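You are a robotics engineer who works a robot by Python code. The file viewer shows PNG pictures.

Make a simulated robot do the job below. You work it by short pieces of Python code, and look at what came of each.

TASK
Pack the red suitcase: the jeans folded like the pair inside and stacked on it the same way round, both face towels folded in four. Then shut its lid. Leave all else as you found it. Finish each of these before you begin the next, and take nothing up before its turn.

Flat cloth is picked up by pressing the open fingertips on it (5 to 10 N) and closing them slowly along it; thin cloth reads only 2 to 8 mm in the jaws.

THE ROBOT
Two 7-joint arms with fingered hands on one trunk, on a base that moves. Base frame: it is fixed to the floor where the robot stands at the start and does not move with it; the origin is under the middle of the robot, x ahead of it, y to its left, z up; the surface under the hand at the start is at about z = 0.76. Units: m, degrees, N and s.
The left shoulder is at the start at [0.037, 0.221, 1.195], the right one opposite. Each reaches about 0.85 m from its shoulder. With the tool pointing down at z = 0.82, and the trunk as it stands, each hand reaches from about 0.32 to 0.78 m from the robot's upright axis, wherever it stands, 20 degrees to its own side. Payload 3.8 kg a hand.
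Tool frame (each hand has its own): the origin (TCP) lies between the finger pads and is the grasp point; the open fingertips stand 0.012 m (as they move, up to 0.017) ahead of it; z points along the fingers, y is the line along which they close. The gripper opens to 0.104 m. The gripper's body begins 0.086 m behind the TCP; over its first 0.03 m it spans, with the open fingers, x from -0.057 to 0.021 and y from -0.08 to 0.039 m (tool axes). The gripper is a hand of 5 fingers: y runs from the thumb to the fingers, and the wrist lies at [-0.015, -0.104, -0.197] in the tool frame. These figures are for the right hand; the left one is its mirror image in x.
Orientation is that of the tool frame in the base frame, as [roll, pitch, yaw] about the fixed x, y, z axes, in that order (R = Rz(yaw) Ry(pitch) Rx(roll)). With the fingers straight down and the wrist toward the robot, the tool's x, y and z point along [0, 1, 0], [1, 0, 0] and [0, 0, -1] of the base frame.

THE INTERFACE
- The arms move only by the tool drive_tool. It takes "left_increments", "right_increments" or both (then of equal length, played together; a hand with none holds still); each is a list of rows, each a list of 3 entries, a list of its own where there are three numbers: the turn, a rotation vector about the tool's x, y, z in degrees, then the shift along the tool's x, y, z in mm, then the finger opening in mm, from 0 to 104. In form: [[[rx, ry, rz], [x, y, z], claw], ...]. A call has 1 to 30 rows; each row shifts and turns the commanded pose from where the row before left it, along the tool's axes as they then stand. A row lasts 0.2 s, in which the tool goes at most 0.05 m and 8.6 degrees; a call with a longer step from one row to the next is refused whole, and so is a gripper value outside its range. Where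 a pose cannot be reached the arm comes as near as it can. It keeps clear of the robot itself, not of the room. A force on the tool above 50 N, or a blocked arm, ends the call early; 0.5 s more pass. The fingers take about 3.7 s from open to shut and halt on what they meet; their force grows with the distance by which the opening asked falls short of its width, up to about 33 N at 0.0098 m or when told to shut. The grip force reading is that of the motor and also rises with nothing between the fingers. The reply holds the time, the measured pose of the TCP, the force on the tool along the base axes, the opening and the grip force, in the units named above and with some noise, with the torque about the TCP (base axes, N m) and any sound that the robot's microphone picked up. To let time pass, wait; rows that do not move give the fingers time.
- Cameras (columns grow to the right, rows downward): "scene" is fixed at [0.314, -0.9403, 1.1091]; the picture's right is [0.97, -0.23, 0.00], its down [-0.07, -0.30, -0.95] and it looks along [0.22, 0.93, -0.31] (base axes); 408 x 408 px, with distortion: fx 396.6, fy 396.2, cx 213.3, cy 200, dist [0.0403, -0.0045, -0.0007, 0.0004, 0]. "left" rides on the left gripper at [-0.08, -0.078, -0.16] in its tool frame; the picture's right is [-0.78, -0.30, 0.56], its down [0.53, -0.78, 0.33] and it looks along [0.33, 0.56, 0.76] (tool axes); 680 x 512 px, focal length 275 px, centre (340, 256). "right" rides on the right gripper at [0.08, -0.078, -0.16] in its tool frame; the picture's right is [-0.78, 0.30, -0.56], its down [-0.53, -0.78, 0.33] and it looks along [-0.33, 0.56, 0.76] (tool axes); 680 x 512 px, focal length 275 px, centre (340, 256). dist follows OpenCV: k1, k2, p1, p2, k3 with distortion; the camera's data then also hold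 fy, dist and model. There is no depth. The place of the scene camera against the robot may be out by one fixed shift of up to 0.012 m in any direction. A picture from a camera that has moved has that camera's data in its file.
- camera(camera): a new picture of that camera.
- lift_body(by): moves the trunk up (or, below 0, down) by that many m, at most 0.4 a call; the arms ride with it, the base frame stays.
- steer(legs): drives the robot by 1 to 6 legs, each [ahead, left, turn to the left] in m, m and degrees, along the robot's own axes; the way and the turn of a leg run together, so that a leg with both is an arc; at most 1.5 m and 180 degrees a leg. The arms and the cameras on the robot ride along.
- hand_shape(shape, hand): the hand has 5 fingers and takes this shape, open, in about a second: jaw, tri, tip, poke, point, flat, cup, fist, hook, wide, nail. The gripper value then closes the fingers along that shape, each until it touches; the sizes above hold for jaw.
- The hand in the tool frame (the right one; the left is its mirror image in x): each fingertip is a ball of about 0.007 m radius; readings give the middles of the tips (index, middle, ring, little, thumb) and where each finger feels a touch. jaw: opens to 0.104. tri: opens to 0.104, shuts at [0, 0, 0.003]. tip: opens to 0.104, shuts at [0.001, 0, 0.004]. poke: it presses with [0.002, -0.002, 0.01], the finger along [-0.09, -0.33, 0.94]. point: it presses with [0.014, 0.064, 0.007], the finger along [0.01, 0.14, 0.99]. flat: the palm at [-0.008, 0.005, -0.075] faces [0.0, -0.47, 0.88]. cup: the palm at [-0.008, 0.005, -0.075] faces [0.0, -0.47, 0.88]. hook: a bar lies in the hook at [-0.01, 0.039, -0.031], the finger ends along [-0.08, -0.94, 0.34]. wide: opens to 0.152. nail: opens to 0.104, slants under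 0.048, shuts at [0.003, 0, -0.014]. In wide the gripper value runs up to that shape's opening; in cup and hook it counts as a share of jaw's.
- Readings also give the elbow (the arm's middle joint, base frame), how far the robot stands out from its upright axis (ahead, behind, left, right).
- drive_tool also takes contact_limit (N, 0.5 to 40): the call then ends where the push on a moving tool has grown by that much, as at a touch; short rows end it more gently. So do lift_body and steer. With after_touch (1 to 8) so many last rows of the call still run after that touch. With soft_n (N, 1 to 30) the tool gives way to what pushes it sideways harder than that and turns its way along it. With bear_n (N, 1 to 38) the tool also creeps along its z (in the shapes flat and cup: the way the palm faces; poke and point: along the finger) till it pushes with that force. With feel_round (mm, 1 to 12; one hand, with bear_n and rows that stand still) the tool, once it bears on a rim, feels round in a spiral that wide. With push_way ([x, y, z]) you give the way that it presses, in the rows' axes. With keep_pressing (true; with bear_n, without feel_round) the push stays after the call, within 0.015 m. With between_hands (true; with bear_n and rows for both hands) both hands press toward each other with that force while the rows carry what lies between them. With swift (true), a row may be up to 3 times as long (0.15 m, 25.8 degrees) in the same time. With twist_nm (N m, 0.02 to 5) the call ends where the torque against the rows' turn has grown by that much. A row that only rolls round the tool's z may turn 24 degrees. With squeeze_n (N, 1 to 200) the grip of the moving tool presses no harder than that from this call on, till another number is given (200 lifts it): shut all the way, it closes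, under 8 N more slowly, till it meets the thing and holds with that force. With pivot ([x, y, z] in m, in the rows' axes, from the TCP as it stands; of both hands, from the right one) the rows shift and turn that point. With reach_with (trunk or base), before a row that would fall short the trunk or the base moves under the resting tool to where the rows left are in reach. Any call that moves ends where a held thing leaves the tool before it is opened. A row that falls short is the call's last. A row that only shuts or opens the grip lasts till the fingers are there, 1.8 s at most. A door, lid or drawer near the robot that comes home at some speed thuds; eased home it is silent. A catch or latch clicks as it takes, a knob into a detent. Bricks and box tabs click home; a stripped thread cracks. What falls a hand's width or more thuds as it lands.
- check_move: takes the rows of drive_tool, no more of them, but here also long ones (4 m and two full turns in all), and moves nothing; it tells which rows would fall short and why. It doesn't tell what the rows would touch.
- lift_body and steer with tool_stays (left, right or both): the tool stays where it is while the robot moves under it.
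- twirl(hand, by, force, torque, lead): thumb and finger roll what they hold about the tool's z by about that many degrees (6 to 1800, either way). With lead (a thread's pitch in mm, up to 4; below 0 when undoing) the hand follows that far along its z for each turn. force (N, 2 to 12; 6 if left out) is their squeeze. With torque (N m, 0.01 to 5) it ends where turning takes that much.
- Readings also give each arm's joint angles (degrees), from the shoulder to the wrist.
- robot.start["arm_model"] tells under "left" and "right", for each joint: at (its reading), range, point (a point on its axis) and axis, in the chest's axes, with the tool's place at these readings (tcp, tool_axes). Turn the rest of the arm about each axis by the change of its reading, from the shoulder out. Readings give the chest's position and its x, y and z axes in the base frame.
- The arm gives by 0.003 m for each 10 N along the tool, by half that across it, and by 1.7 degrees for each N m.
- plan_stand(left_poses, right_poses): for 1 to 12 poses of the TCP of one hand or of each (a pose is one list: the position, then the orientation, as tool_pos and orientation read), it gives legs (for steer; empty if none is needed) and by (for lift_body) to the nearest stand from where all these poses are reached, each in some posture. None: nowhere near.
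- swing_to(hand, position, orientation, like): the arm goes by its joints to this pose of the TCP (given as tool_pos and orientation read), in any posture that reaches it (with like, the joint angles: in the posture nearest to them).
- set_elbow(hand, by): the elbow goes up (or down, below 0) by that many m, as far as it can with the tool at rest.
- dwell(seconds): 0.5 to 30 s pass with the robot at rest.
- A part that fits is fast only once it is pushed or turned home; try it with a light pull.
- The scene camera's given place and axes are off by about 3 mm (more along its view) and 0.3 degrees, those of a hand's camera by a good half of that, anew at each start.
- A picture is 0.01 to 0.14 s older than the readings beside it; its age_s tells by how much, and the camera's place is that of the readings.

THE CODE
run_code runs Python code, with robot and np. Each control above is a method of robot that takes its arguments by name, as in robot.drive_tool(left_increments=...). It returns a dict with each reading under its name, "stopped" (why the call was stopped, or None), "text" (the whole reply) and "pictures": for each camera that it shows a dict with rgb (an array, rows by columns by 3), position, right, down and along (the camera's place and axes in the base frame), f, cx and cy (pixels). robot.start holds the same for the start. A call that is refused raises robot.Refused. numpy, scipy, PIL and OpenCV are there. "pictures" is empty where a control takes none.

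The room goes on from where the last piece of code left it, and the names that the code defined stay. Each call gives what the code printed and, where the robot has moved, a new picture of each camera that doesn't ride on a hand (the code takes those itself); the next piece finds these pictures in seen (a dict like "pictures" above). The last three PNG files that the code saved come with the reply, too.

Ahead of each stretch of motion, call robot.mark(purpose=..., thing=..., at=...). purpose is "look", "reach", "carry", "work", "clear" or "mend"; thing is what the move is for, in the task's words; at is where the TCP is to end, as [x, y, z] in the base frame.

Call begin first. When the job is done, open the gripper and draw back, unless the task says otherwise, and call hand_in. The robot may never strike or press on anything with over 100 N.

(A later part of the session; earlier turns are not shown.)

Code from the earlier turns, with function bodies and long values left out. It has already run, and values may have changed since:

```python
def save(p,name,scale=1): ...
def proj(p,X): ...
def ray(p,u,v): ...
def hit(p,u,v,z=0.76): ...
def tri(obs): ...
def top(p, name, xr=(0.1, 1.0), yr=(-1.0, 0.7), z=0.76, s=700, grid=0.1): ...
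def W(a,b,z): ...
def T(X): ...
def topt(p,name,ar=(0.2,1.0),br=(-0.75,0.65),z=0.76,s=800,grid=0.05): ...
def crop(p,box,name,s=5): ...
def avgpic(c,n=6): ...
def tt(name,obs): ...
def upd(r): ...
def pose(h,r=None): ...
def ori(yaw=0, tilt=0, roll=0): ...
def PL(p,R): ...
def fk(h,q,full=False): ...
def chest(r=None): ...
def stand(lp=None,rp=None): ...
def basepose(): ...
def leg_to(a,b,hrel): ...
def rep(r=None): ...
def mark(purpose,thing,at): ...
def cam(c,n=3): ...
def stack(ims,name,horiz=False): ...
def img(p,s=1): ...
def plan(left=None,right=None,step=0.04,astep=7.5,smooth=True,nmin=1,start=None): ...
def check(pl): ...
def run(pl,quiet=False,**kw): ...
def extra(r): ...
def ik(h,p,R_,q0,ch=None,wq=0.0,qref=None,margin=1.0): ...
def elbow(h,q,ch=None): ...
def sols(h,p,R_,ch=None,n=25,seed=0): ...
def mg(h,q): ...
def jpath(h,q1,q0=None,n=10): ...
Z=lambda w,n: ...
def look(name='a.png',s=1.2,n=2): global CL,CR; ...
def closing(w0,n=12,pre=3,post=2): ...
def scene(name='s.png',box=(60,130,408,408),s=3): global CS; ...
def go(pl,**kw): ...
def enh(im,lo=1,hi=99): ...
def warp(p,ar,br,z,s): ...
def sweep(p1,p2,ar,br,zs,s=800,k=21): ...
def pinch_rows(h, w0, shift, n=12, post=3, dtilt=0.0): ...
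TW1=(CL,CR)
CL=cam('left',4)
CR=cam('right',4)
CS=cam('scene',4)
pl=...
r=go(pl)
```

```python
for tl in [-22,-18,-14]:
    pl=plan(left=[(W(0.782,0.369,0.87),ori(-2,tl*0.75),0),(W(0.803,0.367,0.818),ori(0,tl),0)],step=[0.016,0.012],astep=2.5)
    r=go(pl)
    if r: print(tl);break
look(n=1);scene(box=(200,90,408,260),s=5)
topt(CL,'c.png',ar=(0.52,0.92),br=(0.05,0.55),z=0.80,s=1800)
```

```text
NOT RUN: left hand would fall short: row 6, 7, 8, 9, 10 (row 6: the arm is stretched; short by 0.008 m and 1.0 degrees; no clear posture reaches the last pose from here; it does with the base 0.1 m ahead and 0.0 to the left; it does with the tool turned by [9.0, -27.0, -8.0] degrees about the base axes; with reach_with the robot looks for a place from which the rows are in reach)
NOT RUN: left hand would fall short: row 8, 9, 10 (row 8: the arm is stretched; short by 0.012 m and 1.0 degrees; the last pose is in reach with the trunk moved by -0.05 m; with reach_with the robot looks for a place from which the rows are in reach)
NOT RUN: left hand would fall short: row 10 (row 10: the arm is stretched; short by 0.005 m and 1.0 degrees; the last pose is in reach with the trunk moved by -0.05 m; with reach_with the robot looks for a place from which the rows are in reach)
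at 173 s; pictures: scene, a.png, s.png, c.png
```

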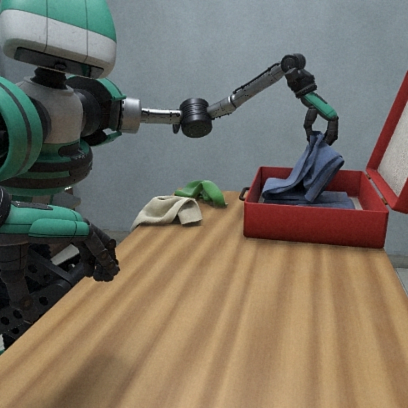

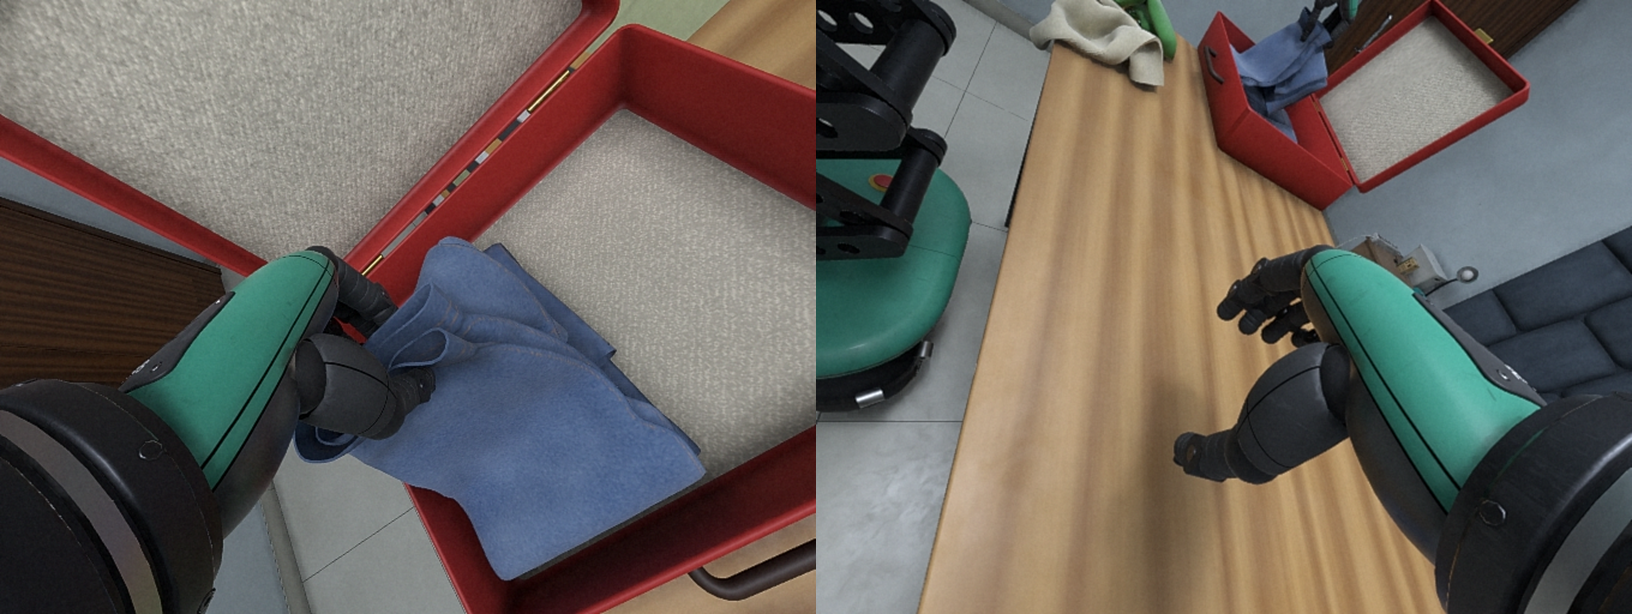

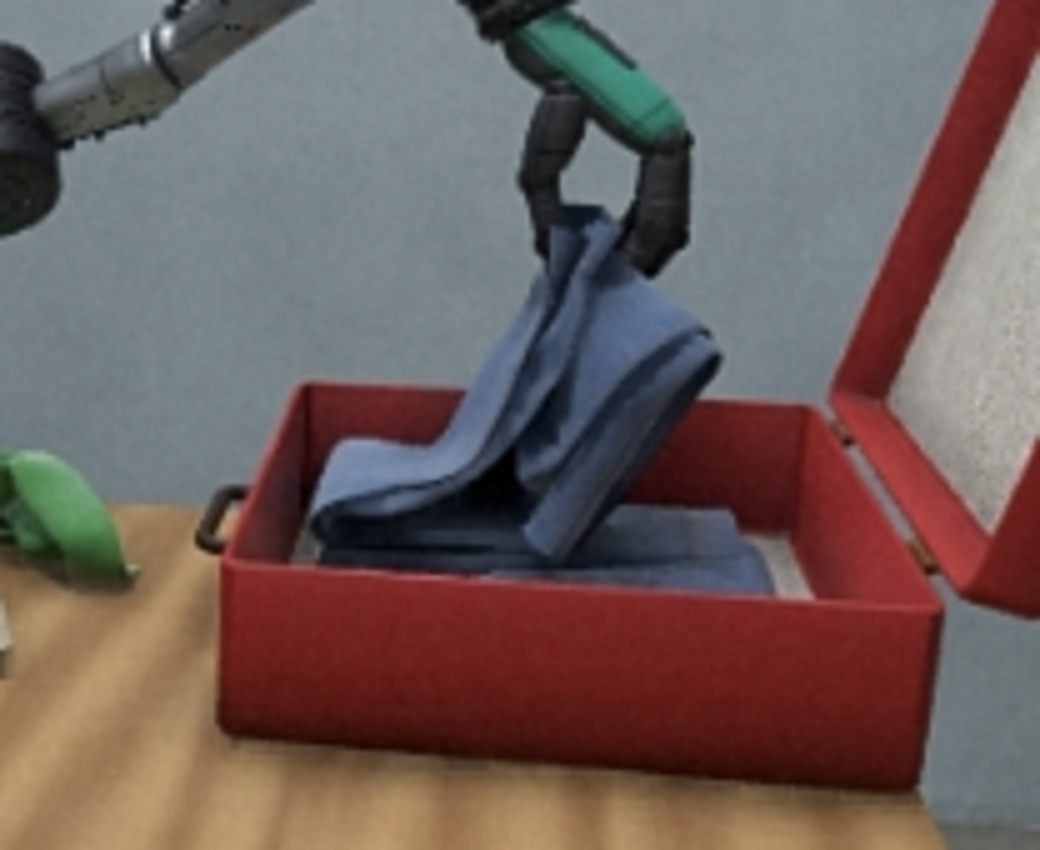

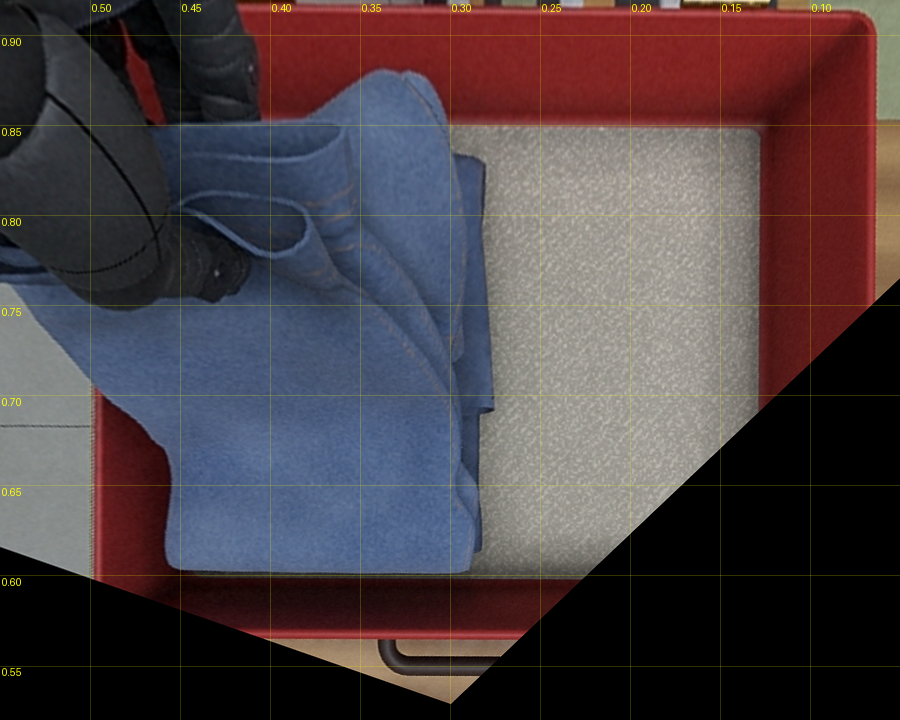

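```python
pl=plan(left=[(W(0.742,0.370,0.912),ori(-5,-11),0)],step=0.01,astep=2.5)
r=go(pl,quiet=True)
r=upd(robot.steer(legs=[[0.04,0,0]]));rep();extra(r)
for tl in [-24,-20,-16,-12]:
    pl=plan(left=[(W(0.797,0.368,0.86),ori(-1,tl*0.8),0),(W(0.806,0.367,0.818),ori(0,tl),0)],step=[0.014,0.011],astep=2.5)
    r=go(pl)
    if r: print(tl);break
look(n=1);scene(box=(200,90,408,260),s=5)
topt(CL,'c.png',ar=(0.52,0.92),br=(0.05,0.55),z=0.80,s=1800)
```

```text
t 177.3 stopped stopped in leg 1: the robot was blocked (the scanner: something stands in the base's way); the commanded pose is now the measured one base (array([0.064, 0.103]), np.float64(0.1)) chest [0.121 0.102 1.027] pitch 17.8
  left [0.7749 0.3708 0.9116] [-169.0, -0.1, 60.5] F [-0.3  0.3 -1.9] w 0.01 gf 28.3 q [96.8, 30.5, -44.1, 59.7, 53.1, -92.4, 10.6] elb [0.42 0.45 0.99]
  right [ 0.4556 -0.3574  0.8692] [169.9, -0.1, 131.0] F [-0.3  0.4  0.2] w 0.0688 gf 0.1 q [12.8, 54.4, 46.1, 98.9, 104.0, -112.3, -59.0] elb [ 0.17 -0.37  0.86]
   > stops so far: 1
   > stopped in leg 1: the robot was blocked (the scanner: something stands in the base's way); the commanded pose is now the measured one
NOT RUN: left hand would fall short: row 8, 9 (row 8: the arm is stretched; short by 0.011 m and 1.0 degrees; the last pose is in reach with the trunk moved by -0.05 m; with reach_with the robot looks for a place from which the rows are in reach)
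t 179.6 stopped None base (array([0.064, 0.103]), np.float64(0.1)) chest [0.12  0.102 1.027] pitch 17.7
  left [0.8062 0.366  0.8224] [-160.3, 0.1, 65.4] F [2.6 0.3 9.1] w 0.01 gf 28.1 q [102.4, 14.1, -47.4, 22.2, 48.7, -82.2, 2.4] elb [0.45 0.37 1.01]
  right [ 0.4549 -0.3577  0.8692] [169.8, 0.0, 131.0] F [-0.3  0.3  0.1] w 0.0688 gf 0.0 q [12.7, 54.4, 46.1, 98.9, 104.0, -112.2, -59.1] elb [ 0.17 -0.37  0.86]
   > left joints allow a turn about the tool's z of: [0.0, -30.0]
   > stops so far: 1
-20
at 180 s; pictures: scene, a.png, s.png, c.png
```

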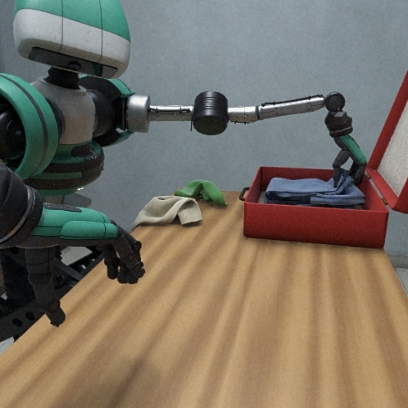

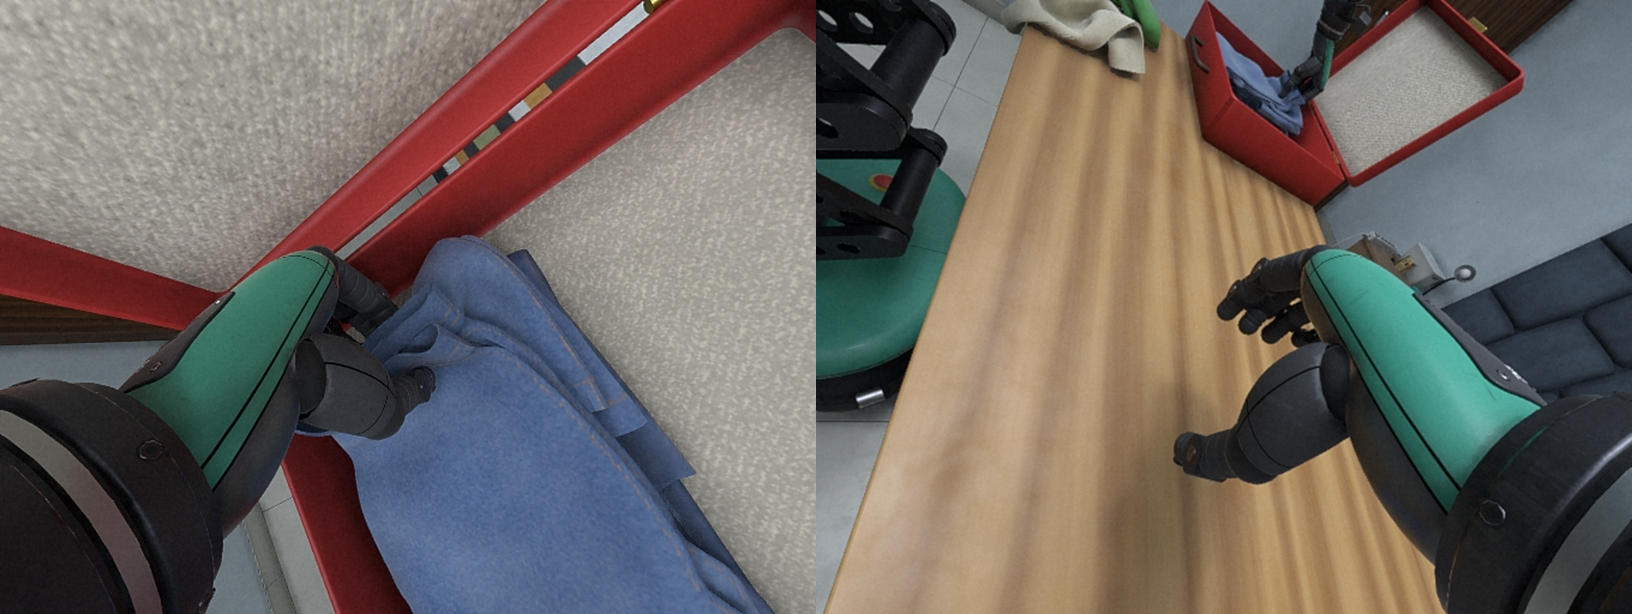

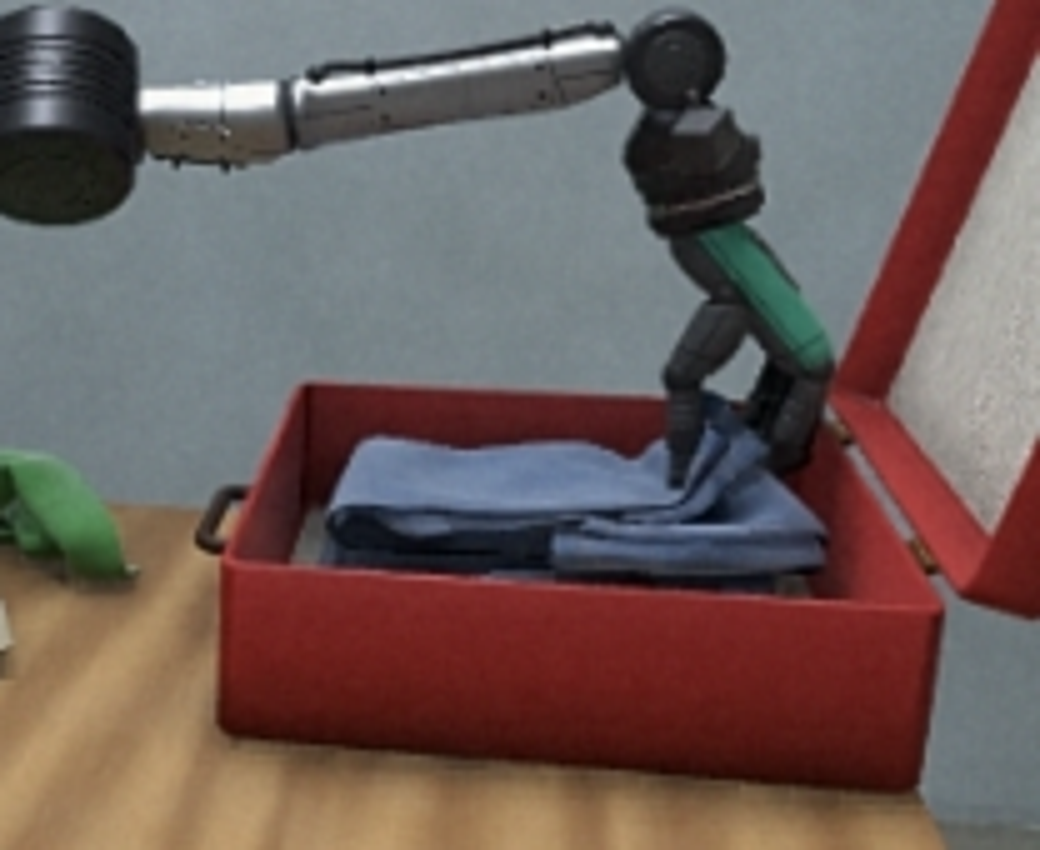

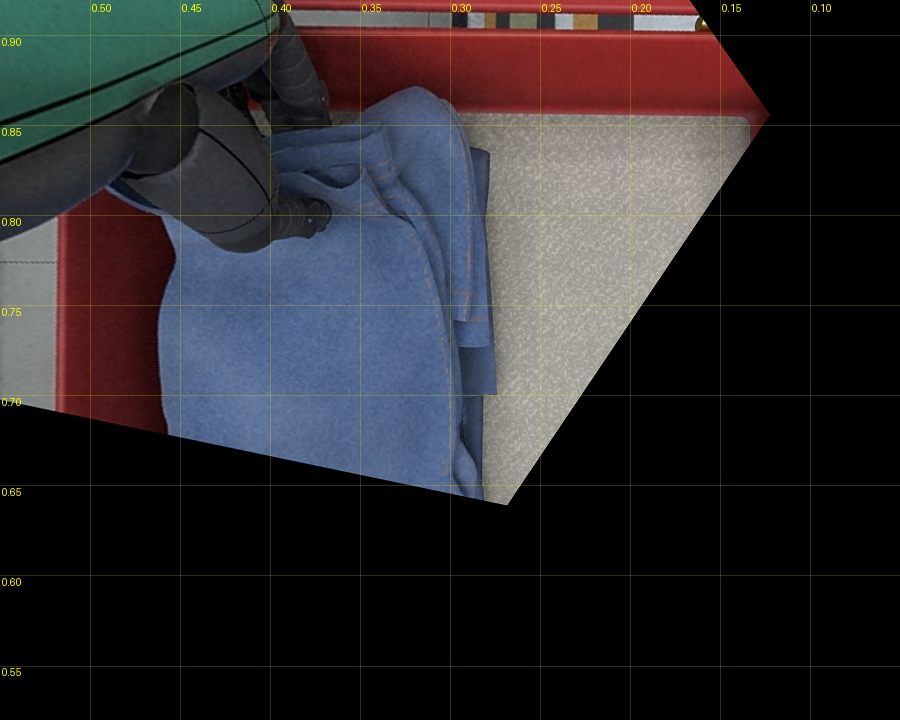

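```python
mark('clear','the jeans',W(0.80,0.367,0.88))
pl=plan(left=[(W(0.806,0.366,0.826),ori(0,-19),30),(W(0.816,0.366,0.843),ori(0,-10),34),(W(0.822,0.366,0.875),ori(0,0),34)],step=[0.0008,0.006,0.008],astep=2.5)
r=go(pl,squeeze_n=200)
look(n=1);scene(box=(200,90,408,260),s=5)
topt(CL,'c.png',ar=(0.52,0.92),br=(0.05,0.55),z=0.81,s=1800)
```

```text
t 184.9 stopped None base (array([0.064, 0.103]), np.float64(0.1)) chest [0.121 0.102 1.027] pitch 17.8
  left [0.8219 0.3669 0.8711] [-179.6, 0.0, 65.5] F [ 0.   0.  -0.4] w 0.0334 gf 0.0 q [90.5, 29.7, -43.3, 60.5, 45.4, -77.7, 16.3] elb [0.42 0.45 0.96]
  right [ 0.4553 -0.3575  0.8694] [169.9, 0.0, 131.0] F [-0.2  0.5  0.1] w 0.0688 gf 0.1 q [12.8, 54.4, 46.1, 98.9, 104.1, -112.3, -59.0] elb [ 0.17 -0.37  0.86]
   > left joints allow a turn about the tool's z of: [40.0, -70.0]
   > stops so far: 1
at 185 s; pictures: scene, a.png, s.png, c.png
```

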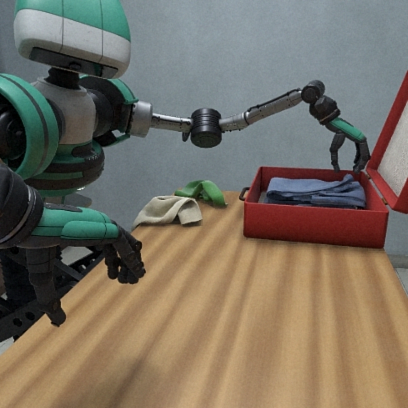

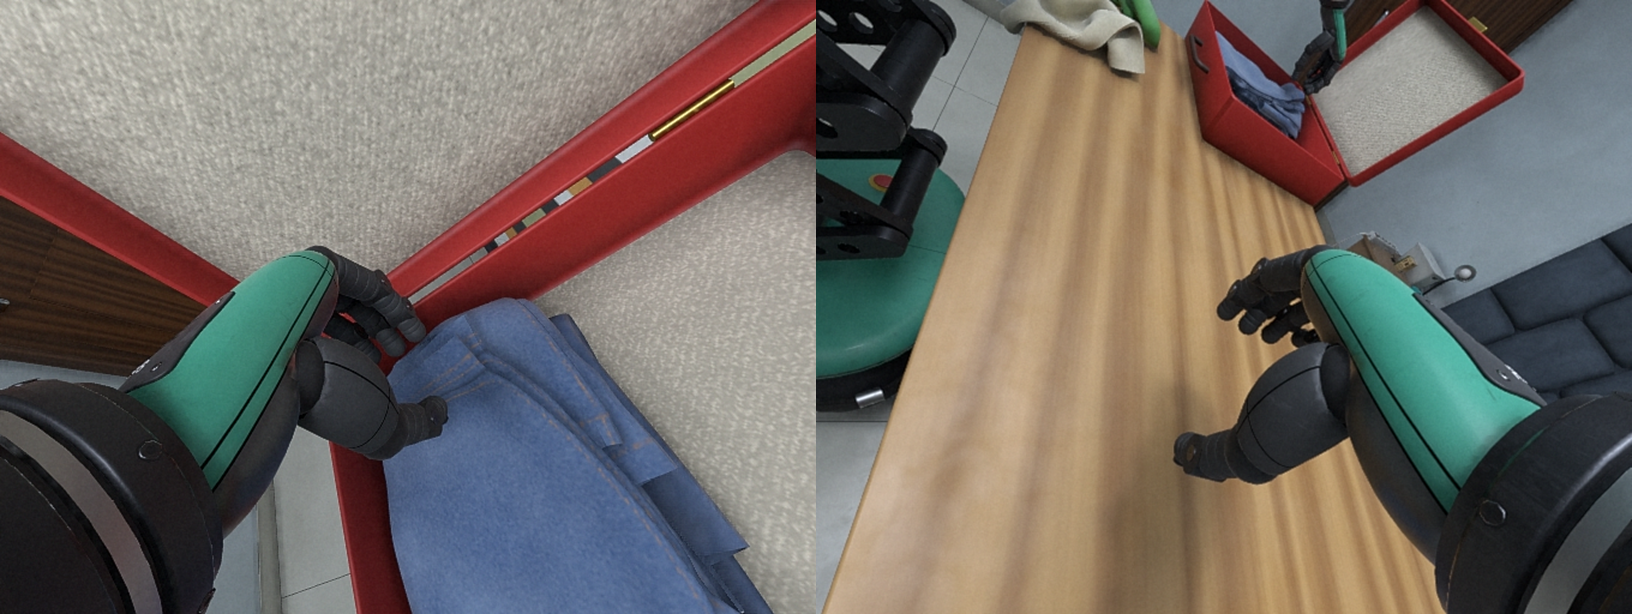

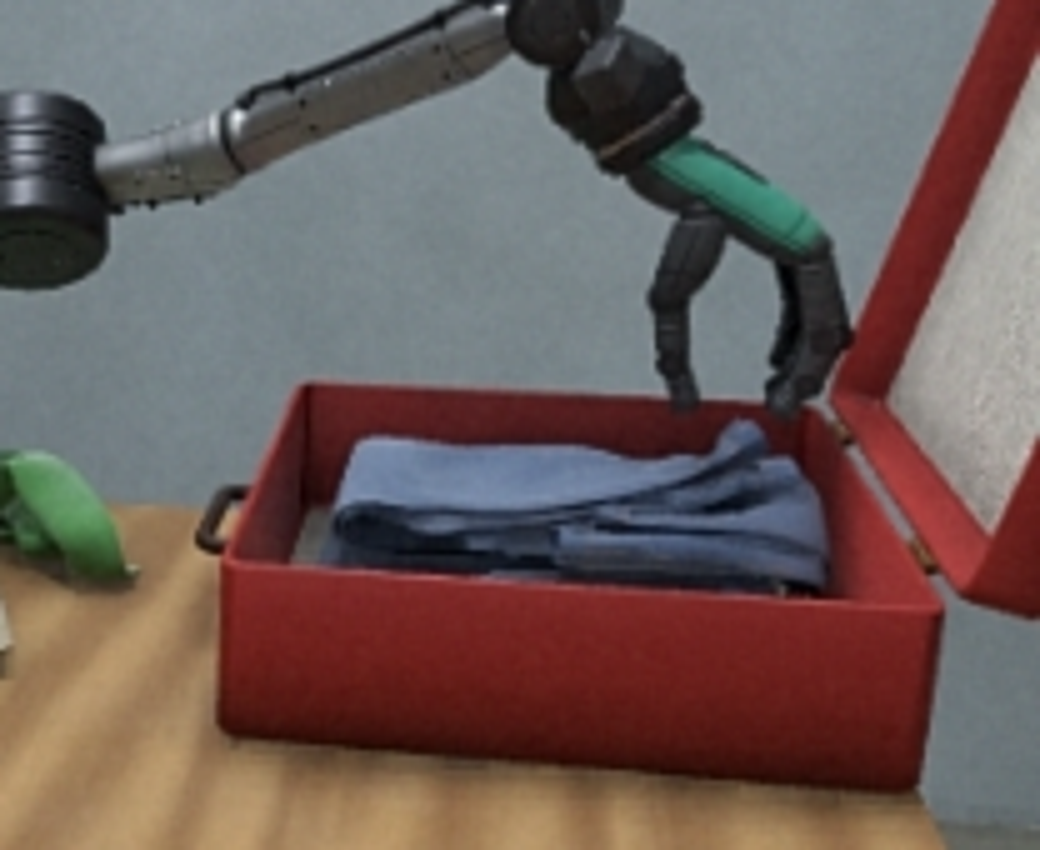

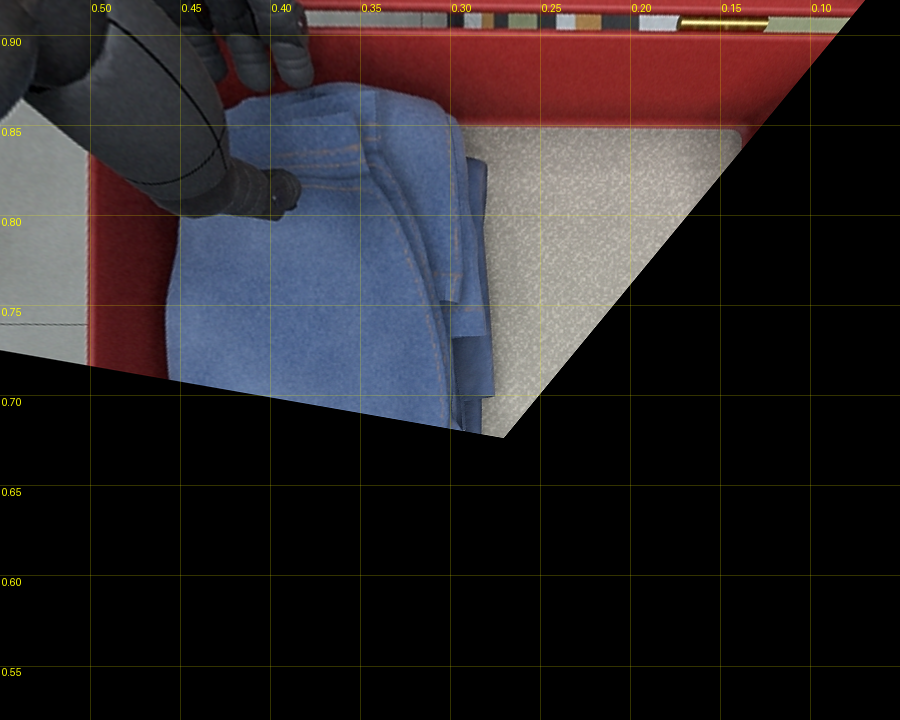

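```python
mark('work','the jeans',W(0.832,0.39,0.825))
pl=plan(left=[(W(0.824,0.385,0.868),ori(0,0),12),(W(0.834,0.388,0.835),ori(0,0),4),(W(0.836,0.388,0.815),None,4)],step=[0.005,0.008,0.005])
r=go(pl,contact_limit=6);scene(box=(200,90,408,260),s=5)
```

```text
t 189.1 stopped stopped in row 14 (left hand): the force on the tool changed by as much as was asked; the commanded pose now lies on the row's line, as far along as the tool got base (array([0.064, 0.103]), np.float64(0.1)) chest [0.12  0.102 1.027] pitch 17.8
  left [0.8361 0.3884 0.8228] [179.6, -0.2, 65.5] F [-0.5  0.3  2.1] w 0.0022 gf 1.2 q [87.0, 29.2, -42.7, 55.1, 44.6, -70.3, 12.6] elb [0.41 0.45 0.94]
  right [ 0.4548 -0.3576  0.8694] [169.8, 0.0, 131.0] F [-0.4  0.4  0. ] w 0.0688 gf 0.0 q [12.8, 54.4, 46.1, 98.9, 104.1, -112.3, -59.0] elb [ 0.17 -0.37  0.86]
   > left_touch: [-, [0.0122, 0.04, -0.0228], -, -, -]
   > left joints allow a turn about the tool's z of: [30.0, -60.0]
   > stops so far: 1
   > stopped in row 14 (left hand): the force on the tool changed by as much as was asked; the commanded pose now lies on the row's line, as far along as the tool got
at 189 s; pictures: scene, s.png
```

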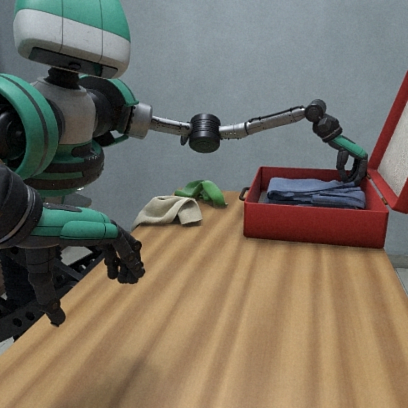

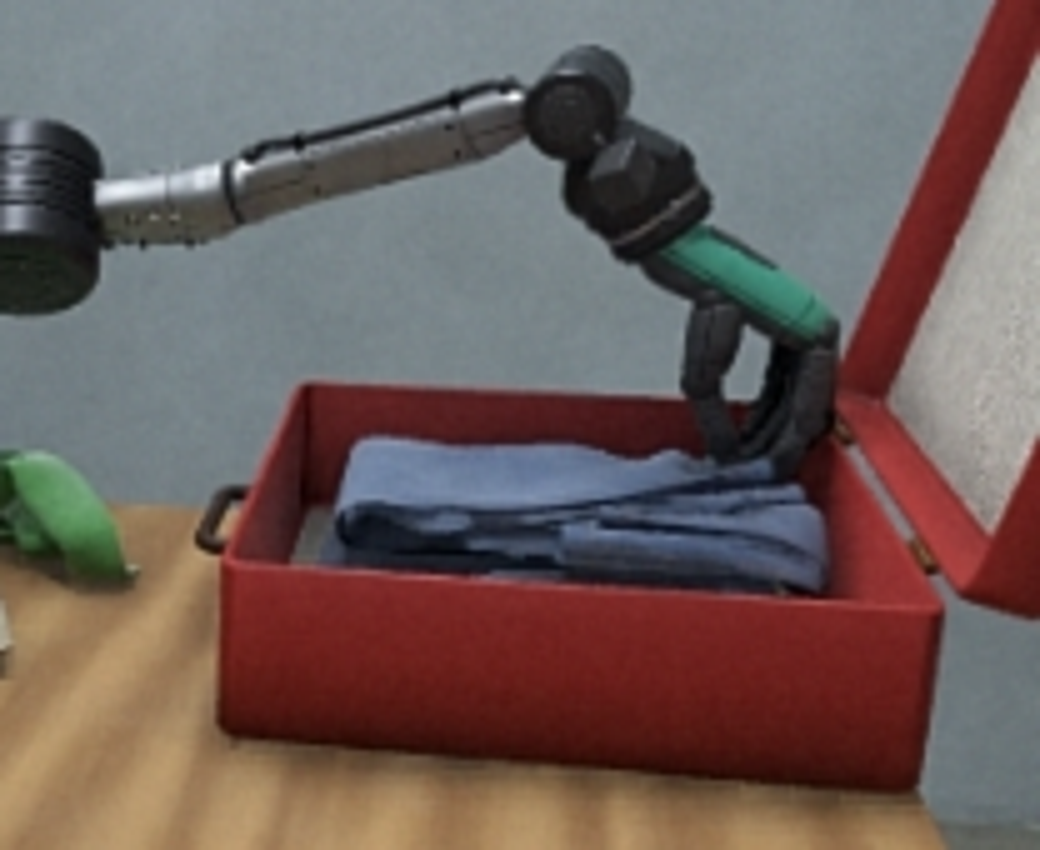

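```python
mark('clear','the jeans',W(0.70,0.36,1.05))
pl=plan(left=[(W(0.826,0.388,0.86),ori(0,0),10),(W(0.72,0.36,0.92),ori(-15,0),50)],step=[0.015,0.03])
r=go(pl)
r=upd(robot.lift_body(by=0.13));rep();extra(r)
look(n=3);scene(box=(200,90,408,260),s=5)
topt(CL,'c.png',ar=(0.3,0.92),br=(0.05,0.55),z=0.81,s=1600)
```

```text
t 191.4 stopped None base (array([0.064, 0.103]), np.float64(0.1)) chest [0.121 0.102 1.027] pitch 17.8
  left [0.7208 0.3606 0.9183] [-179.6, 0.2, 50.8] F [ 0.1  0.  -0.4] w 0.0493 gf 0.0 q [82.2, 43.8, -35.0, 89.3, 58.8, -88.6, 12.1] elb [0.37 0.51 0.94]
  right [ 0.4556 -0.3576  0.869 ] [169.9, -0.1, 131.0] F [-0.2  0.4 -0.3] w 0.0688 gf 0.0 q [12.7, 54.4, 46.1, 98.9, 104.0, -112.2, -59.1] elb [ 0.17 -0.37  0.86]
   > left joints allow a turn about the tool's z of: [80.0, -130.0]
   > stops so far: 1
t 193.6 stopped None base (array([0.064, 0.103]), np.float64(0.1)) chest [0.068 0.102 1.169] pitch 7.1
  left [0.7212 0.3603 1.0467] [-179.7, 0.4, 50.7] F [-0.   0.1 -0.2] w 0.0493 gf 0.1 q [71.0, 31.3, -27.5, 74.5, 47.5, -87.8, 2.0] elb [0.35 0.46 1.08]
  right [ 0.4558 -0.3578  0.9977] [170.0, -0.2, 130.9] F [-0.1  0.2  0.1] w 0.0688 gf 0.2 q [16.9, 52.2, 32.7, 90.5, 95.4, -112.0, -62.2] elb [ 0.16 -0.36  1.  ]
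   > stops so far: 1
at 194 s; pictures: scene, a.png, s.png, c.png
```

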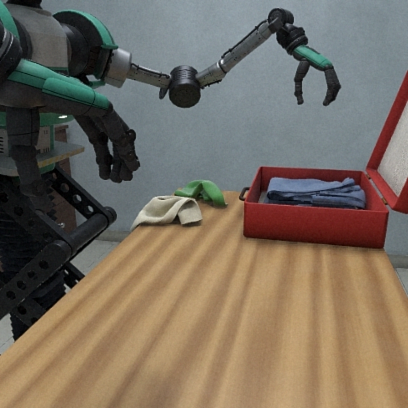

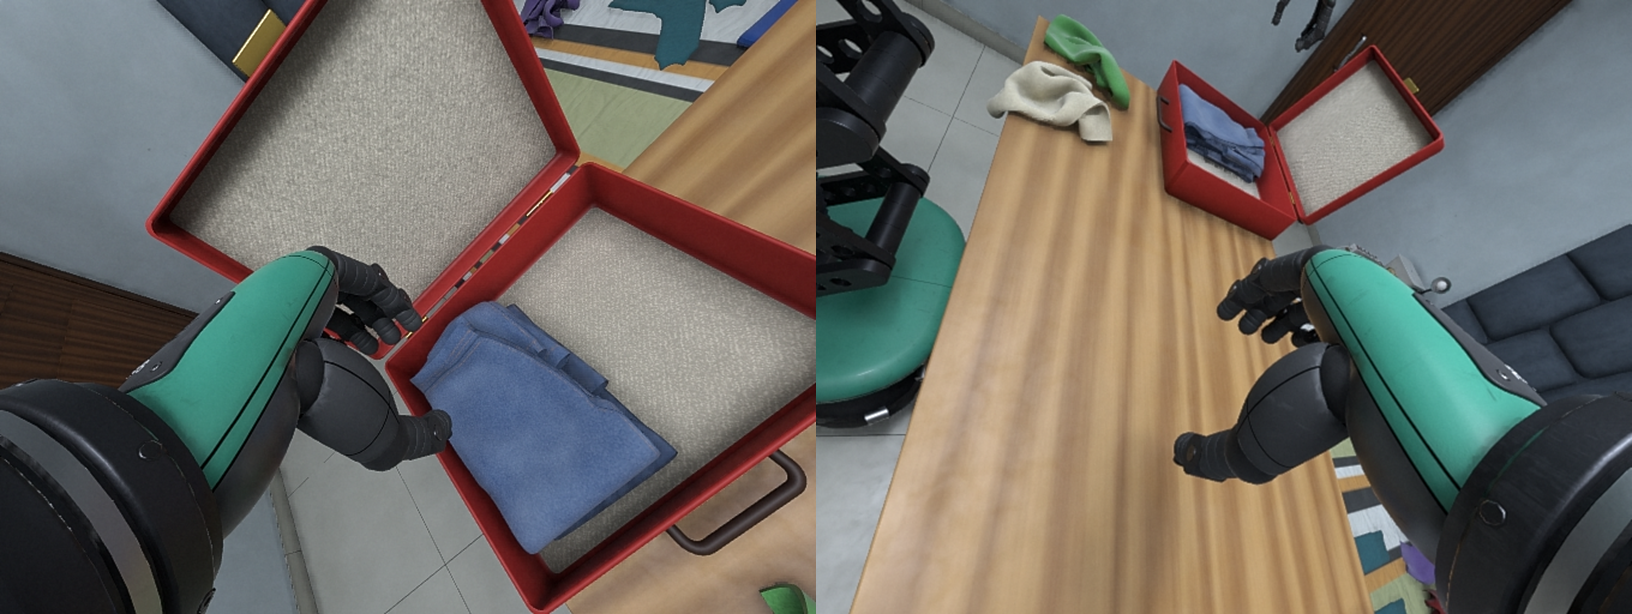

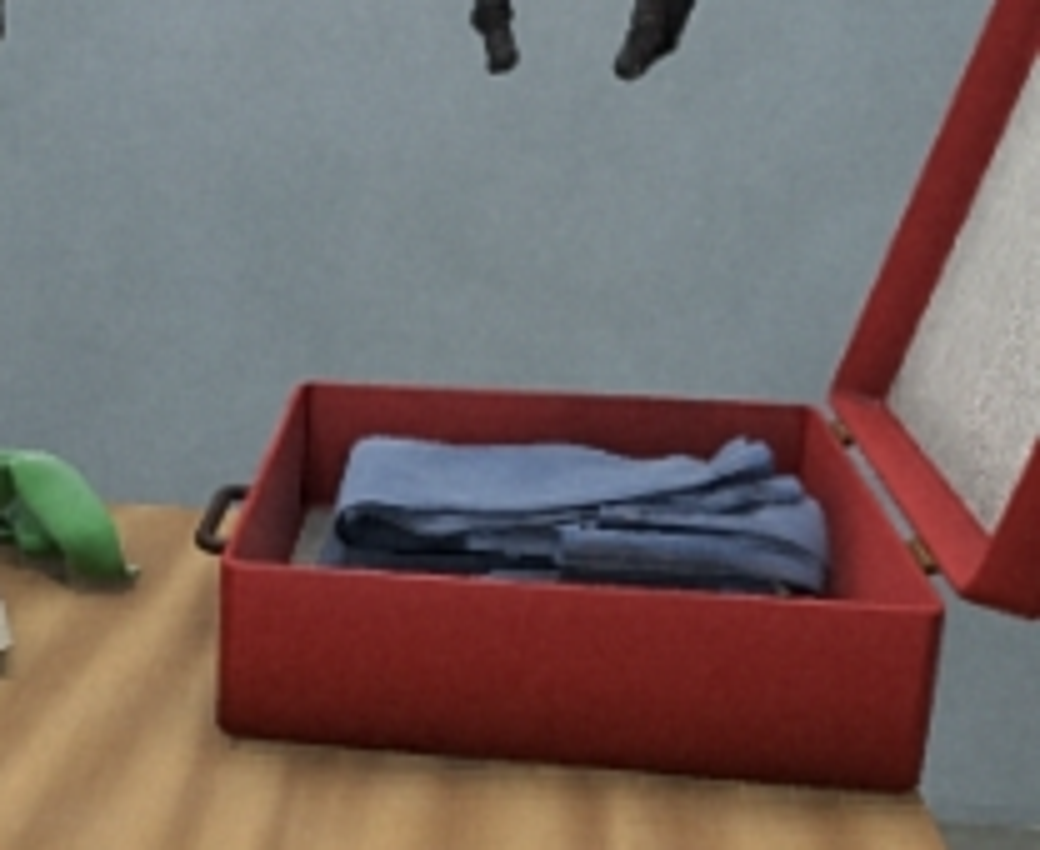

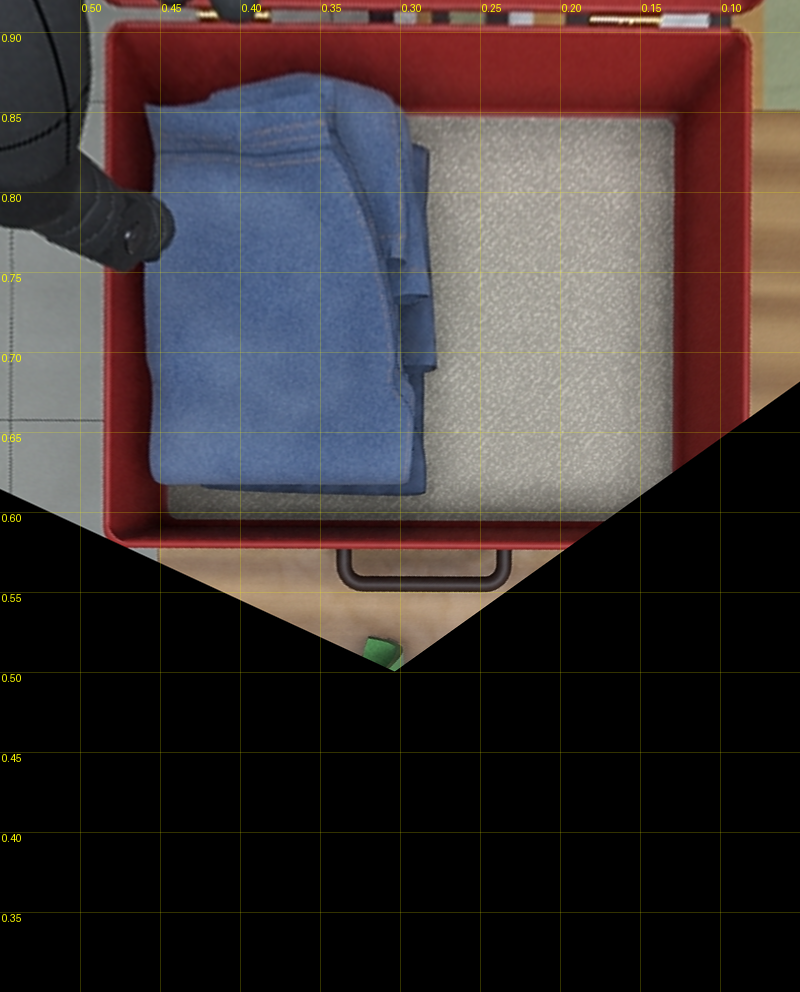

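```python
mark('reach','the cream face towel',W(0.42,0.3,0.95))
r=upd(robot.steer(legs=[leg_to(-0.07,0.12,0)]));rep();extra(r)
pl=plan(left=[(W(0.45,0.36,0.98),ori(-25,-5),50)],right=[(W(0.40,0.02,0.95),ori(55,-5),50)],step=0.04)
r=go(pl)
look(n=4);scene(box=(110,160,250,250),s=8)
stack([topt(c,None,ar=(0.25,0.58),br=(0.08,0.52),z=0.775,s=2000) for c in (CL,CR)],'b.png',True)
```

```text
t 195.5 stopped None base (array([-0.074,  0.12 ]), np.float64(-0.1)) chest [-0.067  0.118  1.169] pitch 7.1
  left [0.5852 0.3769 1.0484] [-179.8, 0.4, 50.7] F [-0.  -0.1 -0.5] w 0.0493 gf 0.1 q [71.1, 31.3, -27.5, 74.6, 47.5, -87.9, 2.0] elb [0.21 0.48 1.08]
  right [ 0.3201 -0.3413  0.9991] [169.9, -0.1, 130.9] F [-0.4  0.4 -0.4] w 0.0688 gf 0.1 q [16.9, 52.3, 32.8, 90.5, 95.5, -112.1, -62.1] elb [ 0.03 -0.34  1.  ]
   > stops so far: 1
t 198.0 stopped None base (array([-0.074,  0.12 ]), np.float64(-0.1)) chest [-0.068  0.118  1.169] pitch 7.0
  left [0.4499 0.3599 0.9804] [-175.3, -0.1, 40.8] F [ 0.1  0.3 -0.2] w 0.0493 gf 0.0 q [45.6, 45.1, -19.6, 108.6, 57.3, -91.8, 6.5] elb [0.13 0.54 1.02]
  right [0.3992 0.0205 0.95  ] [-175.1, 0.1, 120.6] F [-0.3  0.2  0. ] w 0.0503 gf 0.0 q [48.7, 35.9, -33.6, 113.3, 62.4, -89.8, -5.0] elb [ 0.16 -0.26  1.  ]
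   > left joints allow a turn about the tool's z of: [160.0, -170.0]
   > right joints allow a turn about the tool's z of: [180.0, -170.0]
   > stops so far: 1
at 198 s; pictures: scene, a.png, s.png, b.png
```

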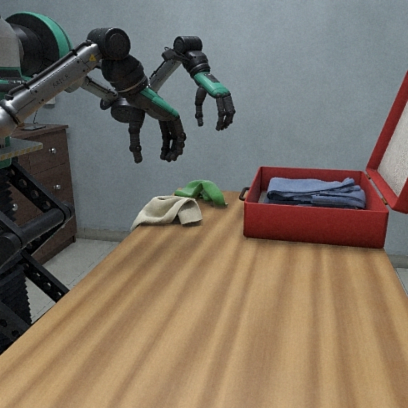

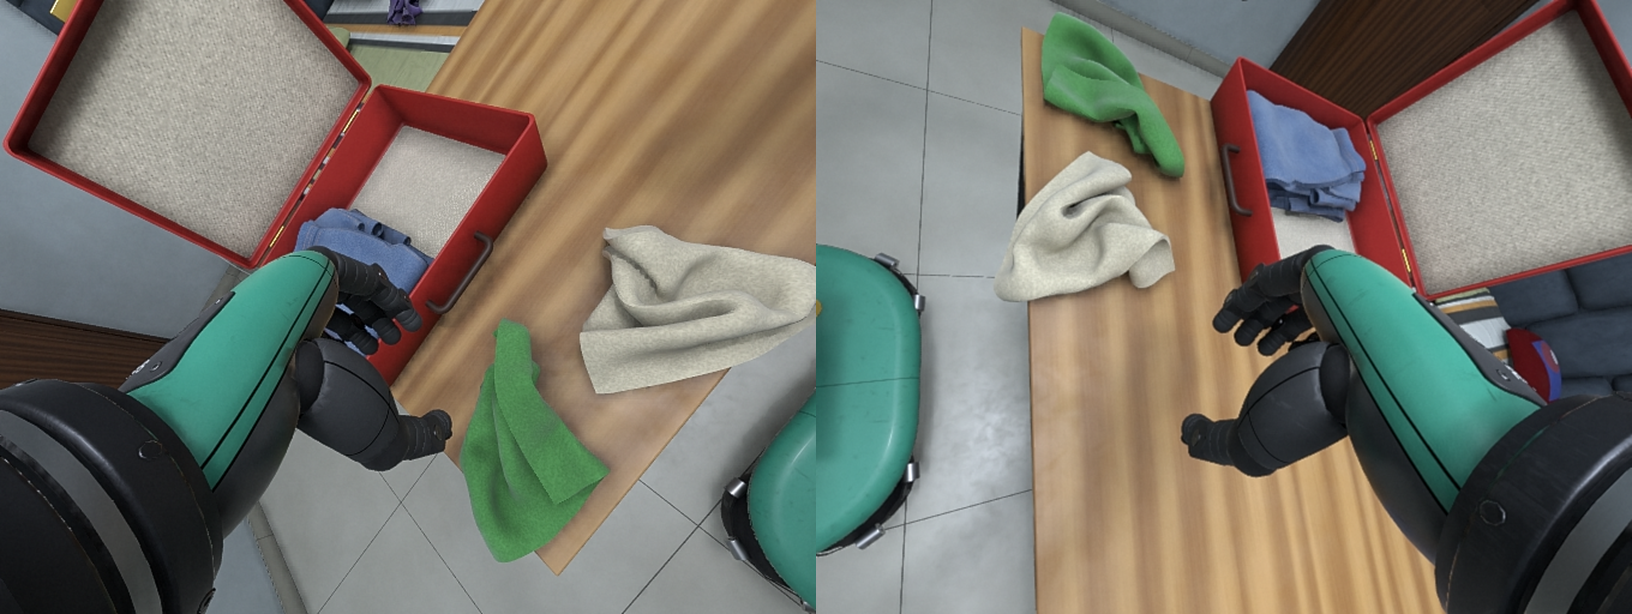

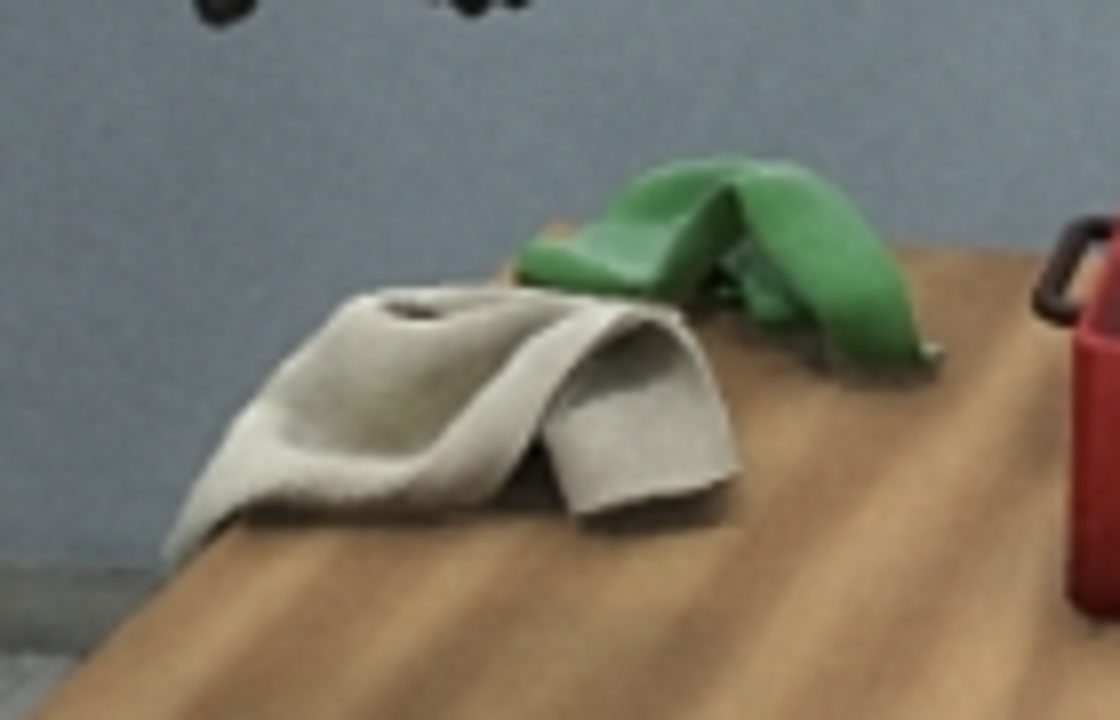

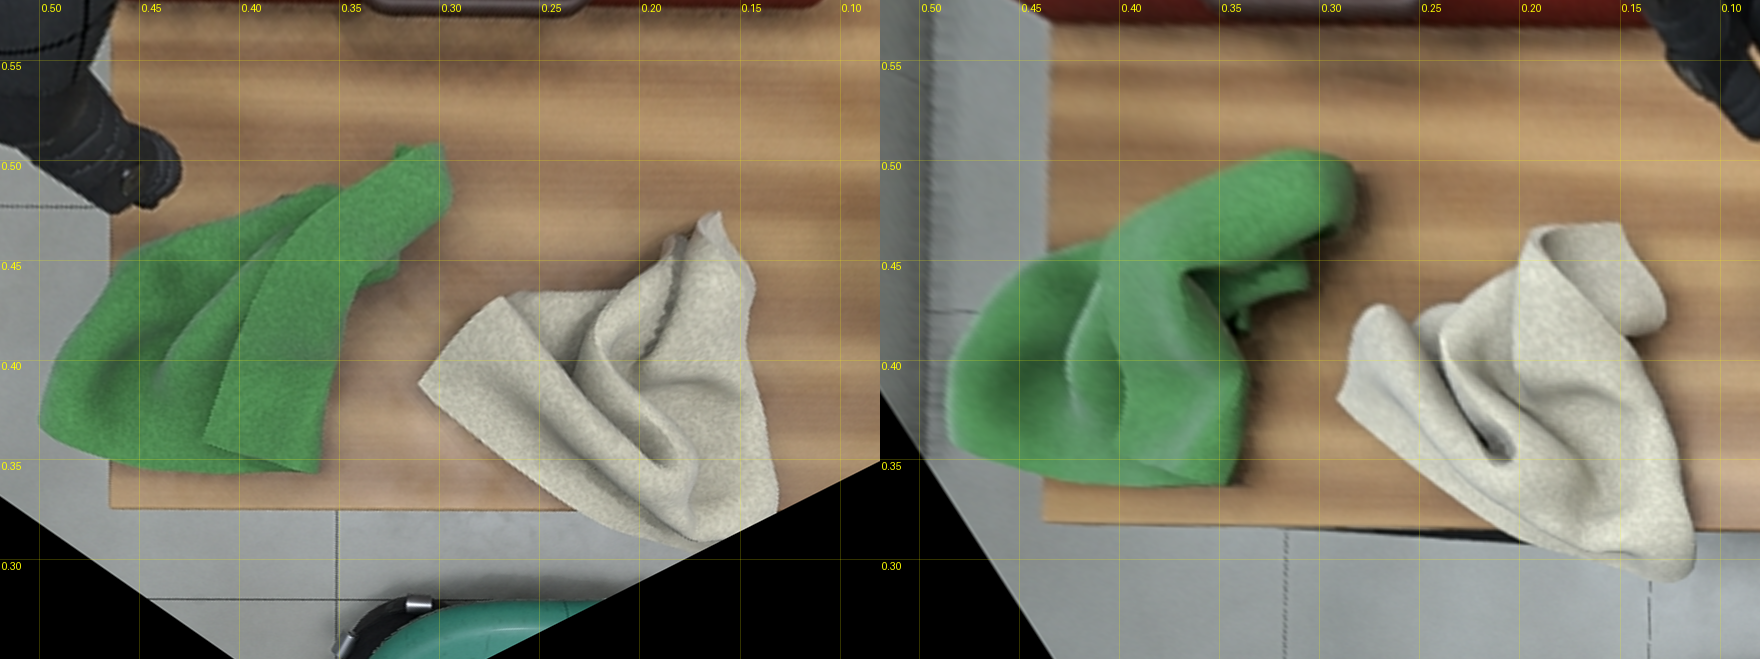

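```python
TW2=(CL,CR,CS)
stack([enh(crop(CL,(465,170,680,345),None,4)),enh(crop(CR,(135,110,315,270),None,5))],'a.png',True)
stack([enh(crop(TW1[0],(420,255,640,460),None,4)),enh(crop(TW1[1],(125,0,365,195),None,4))],'b.png',True)
stack([enh(crop(CL,(370,255,520,480),None,4)),enh(crop(CR,(175,0,320,160),None,6))],'c.png',True)
```

```text
at 198 s; pictures: a.png, b.png, c.png
```

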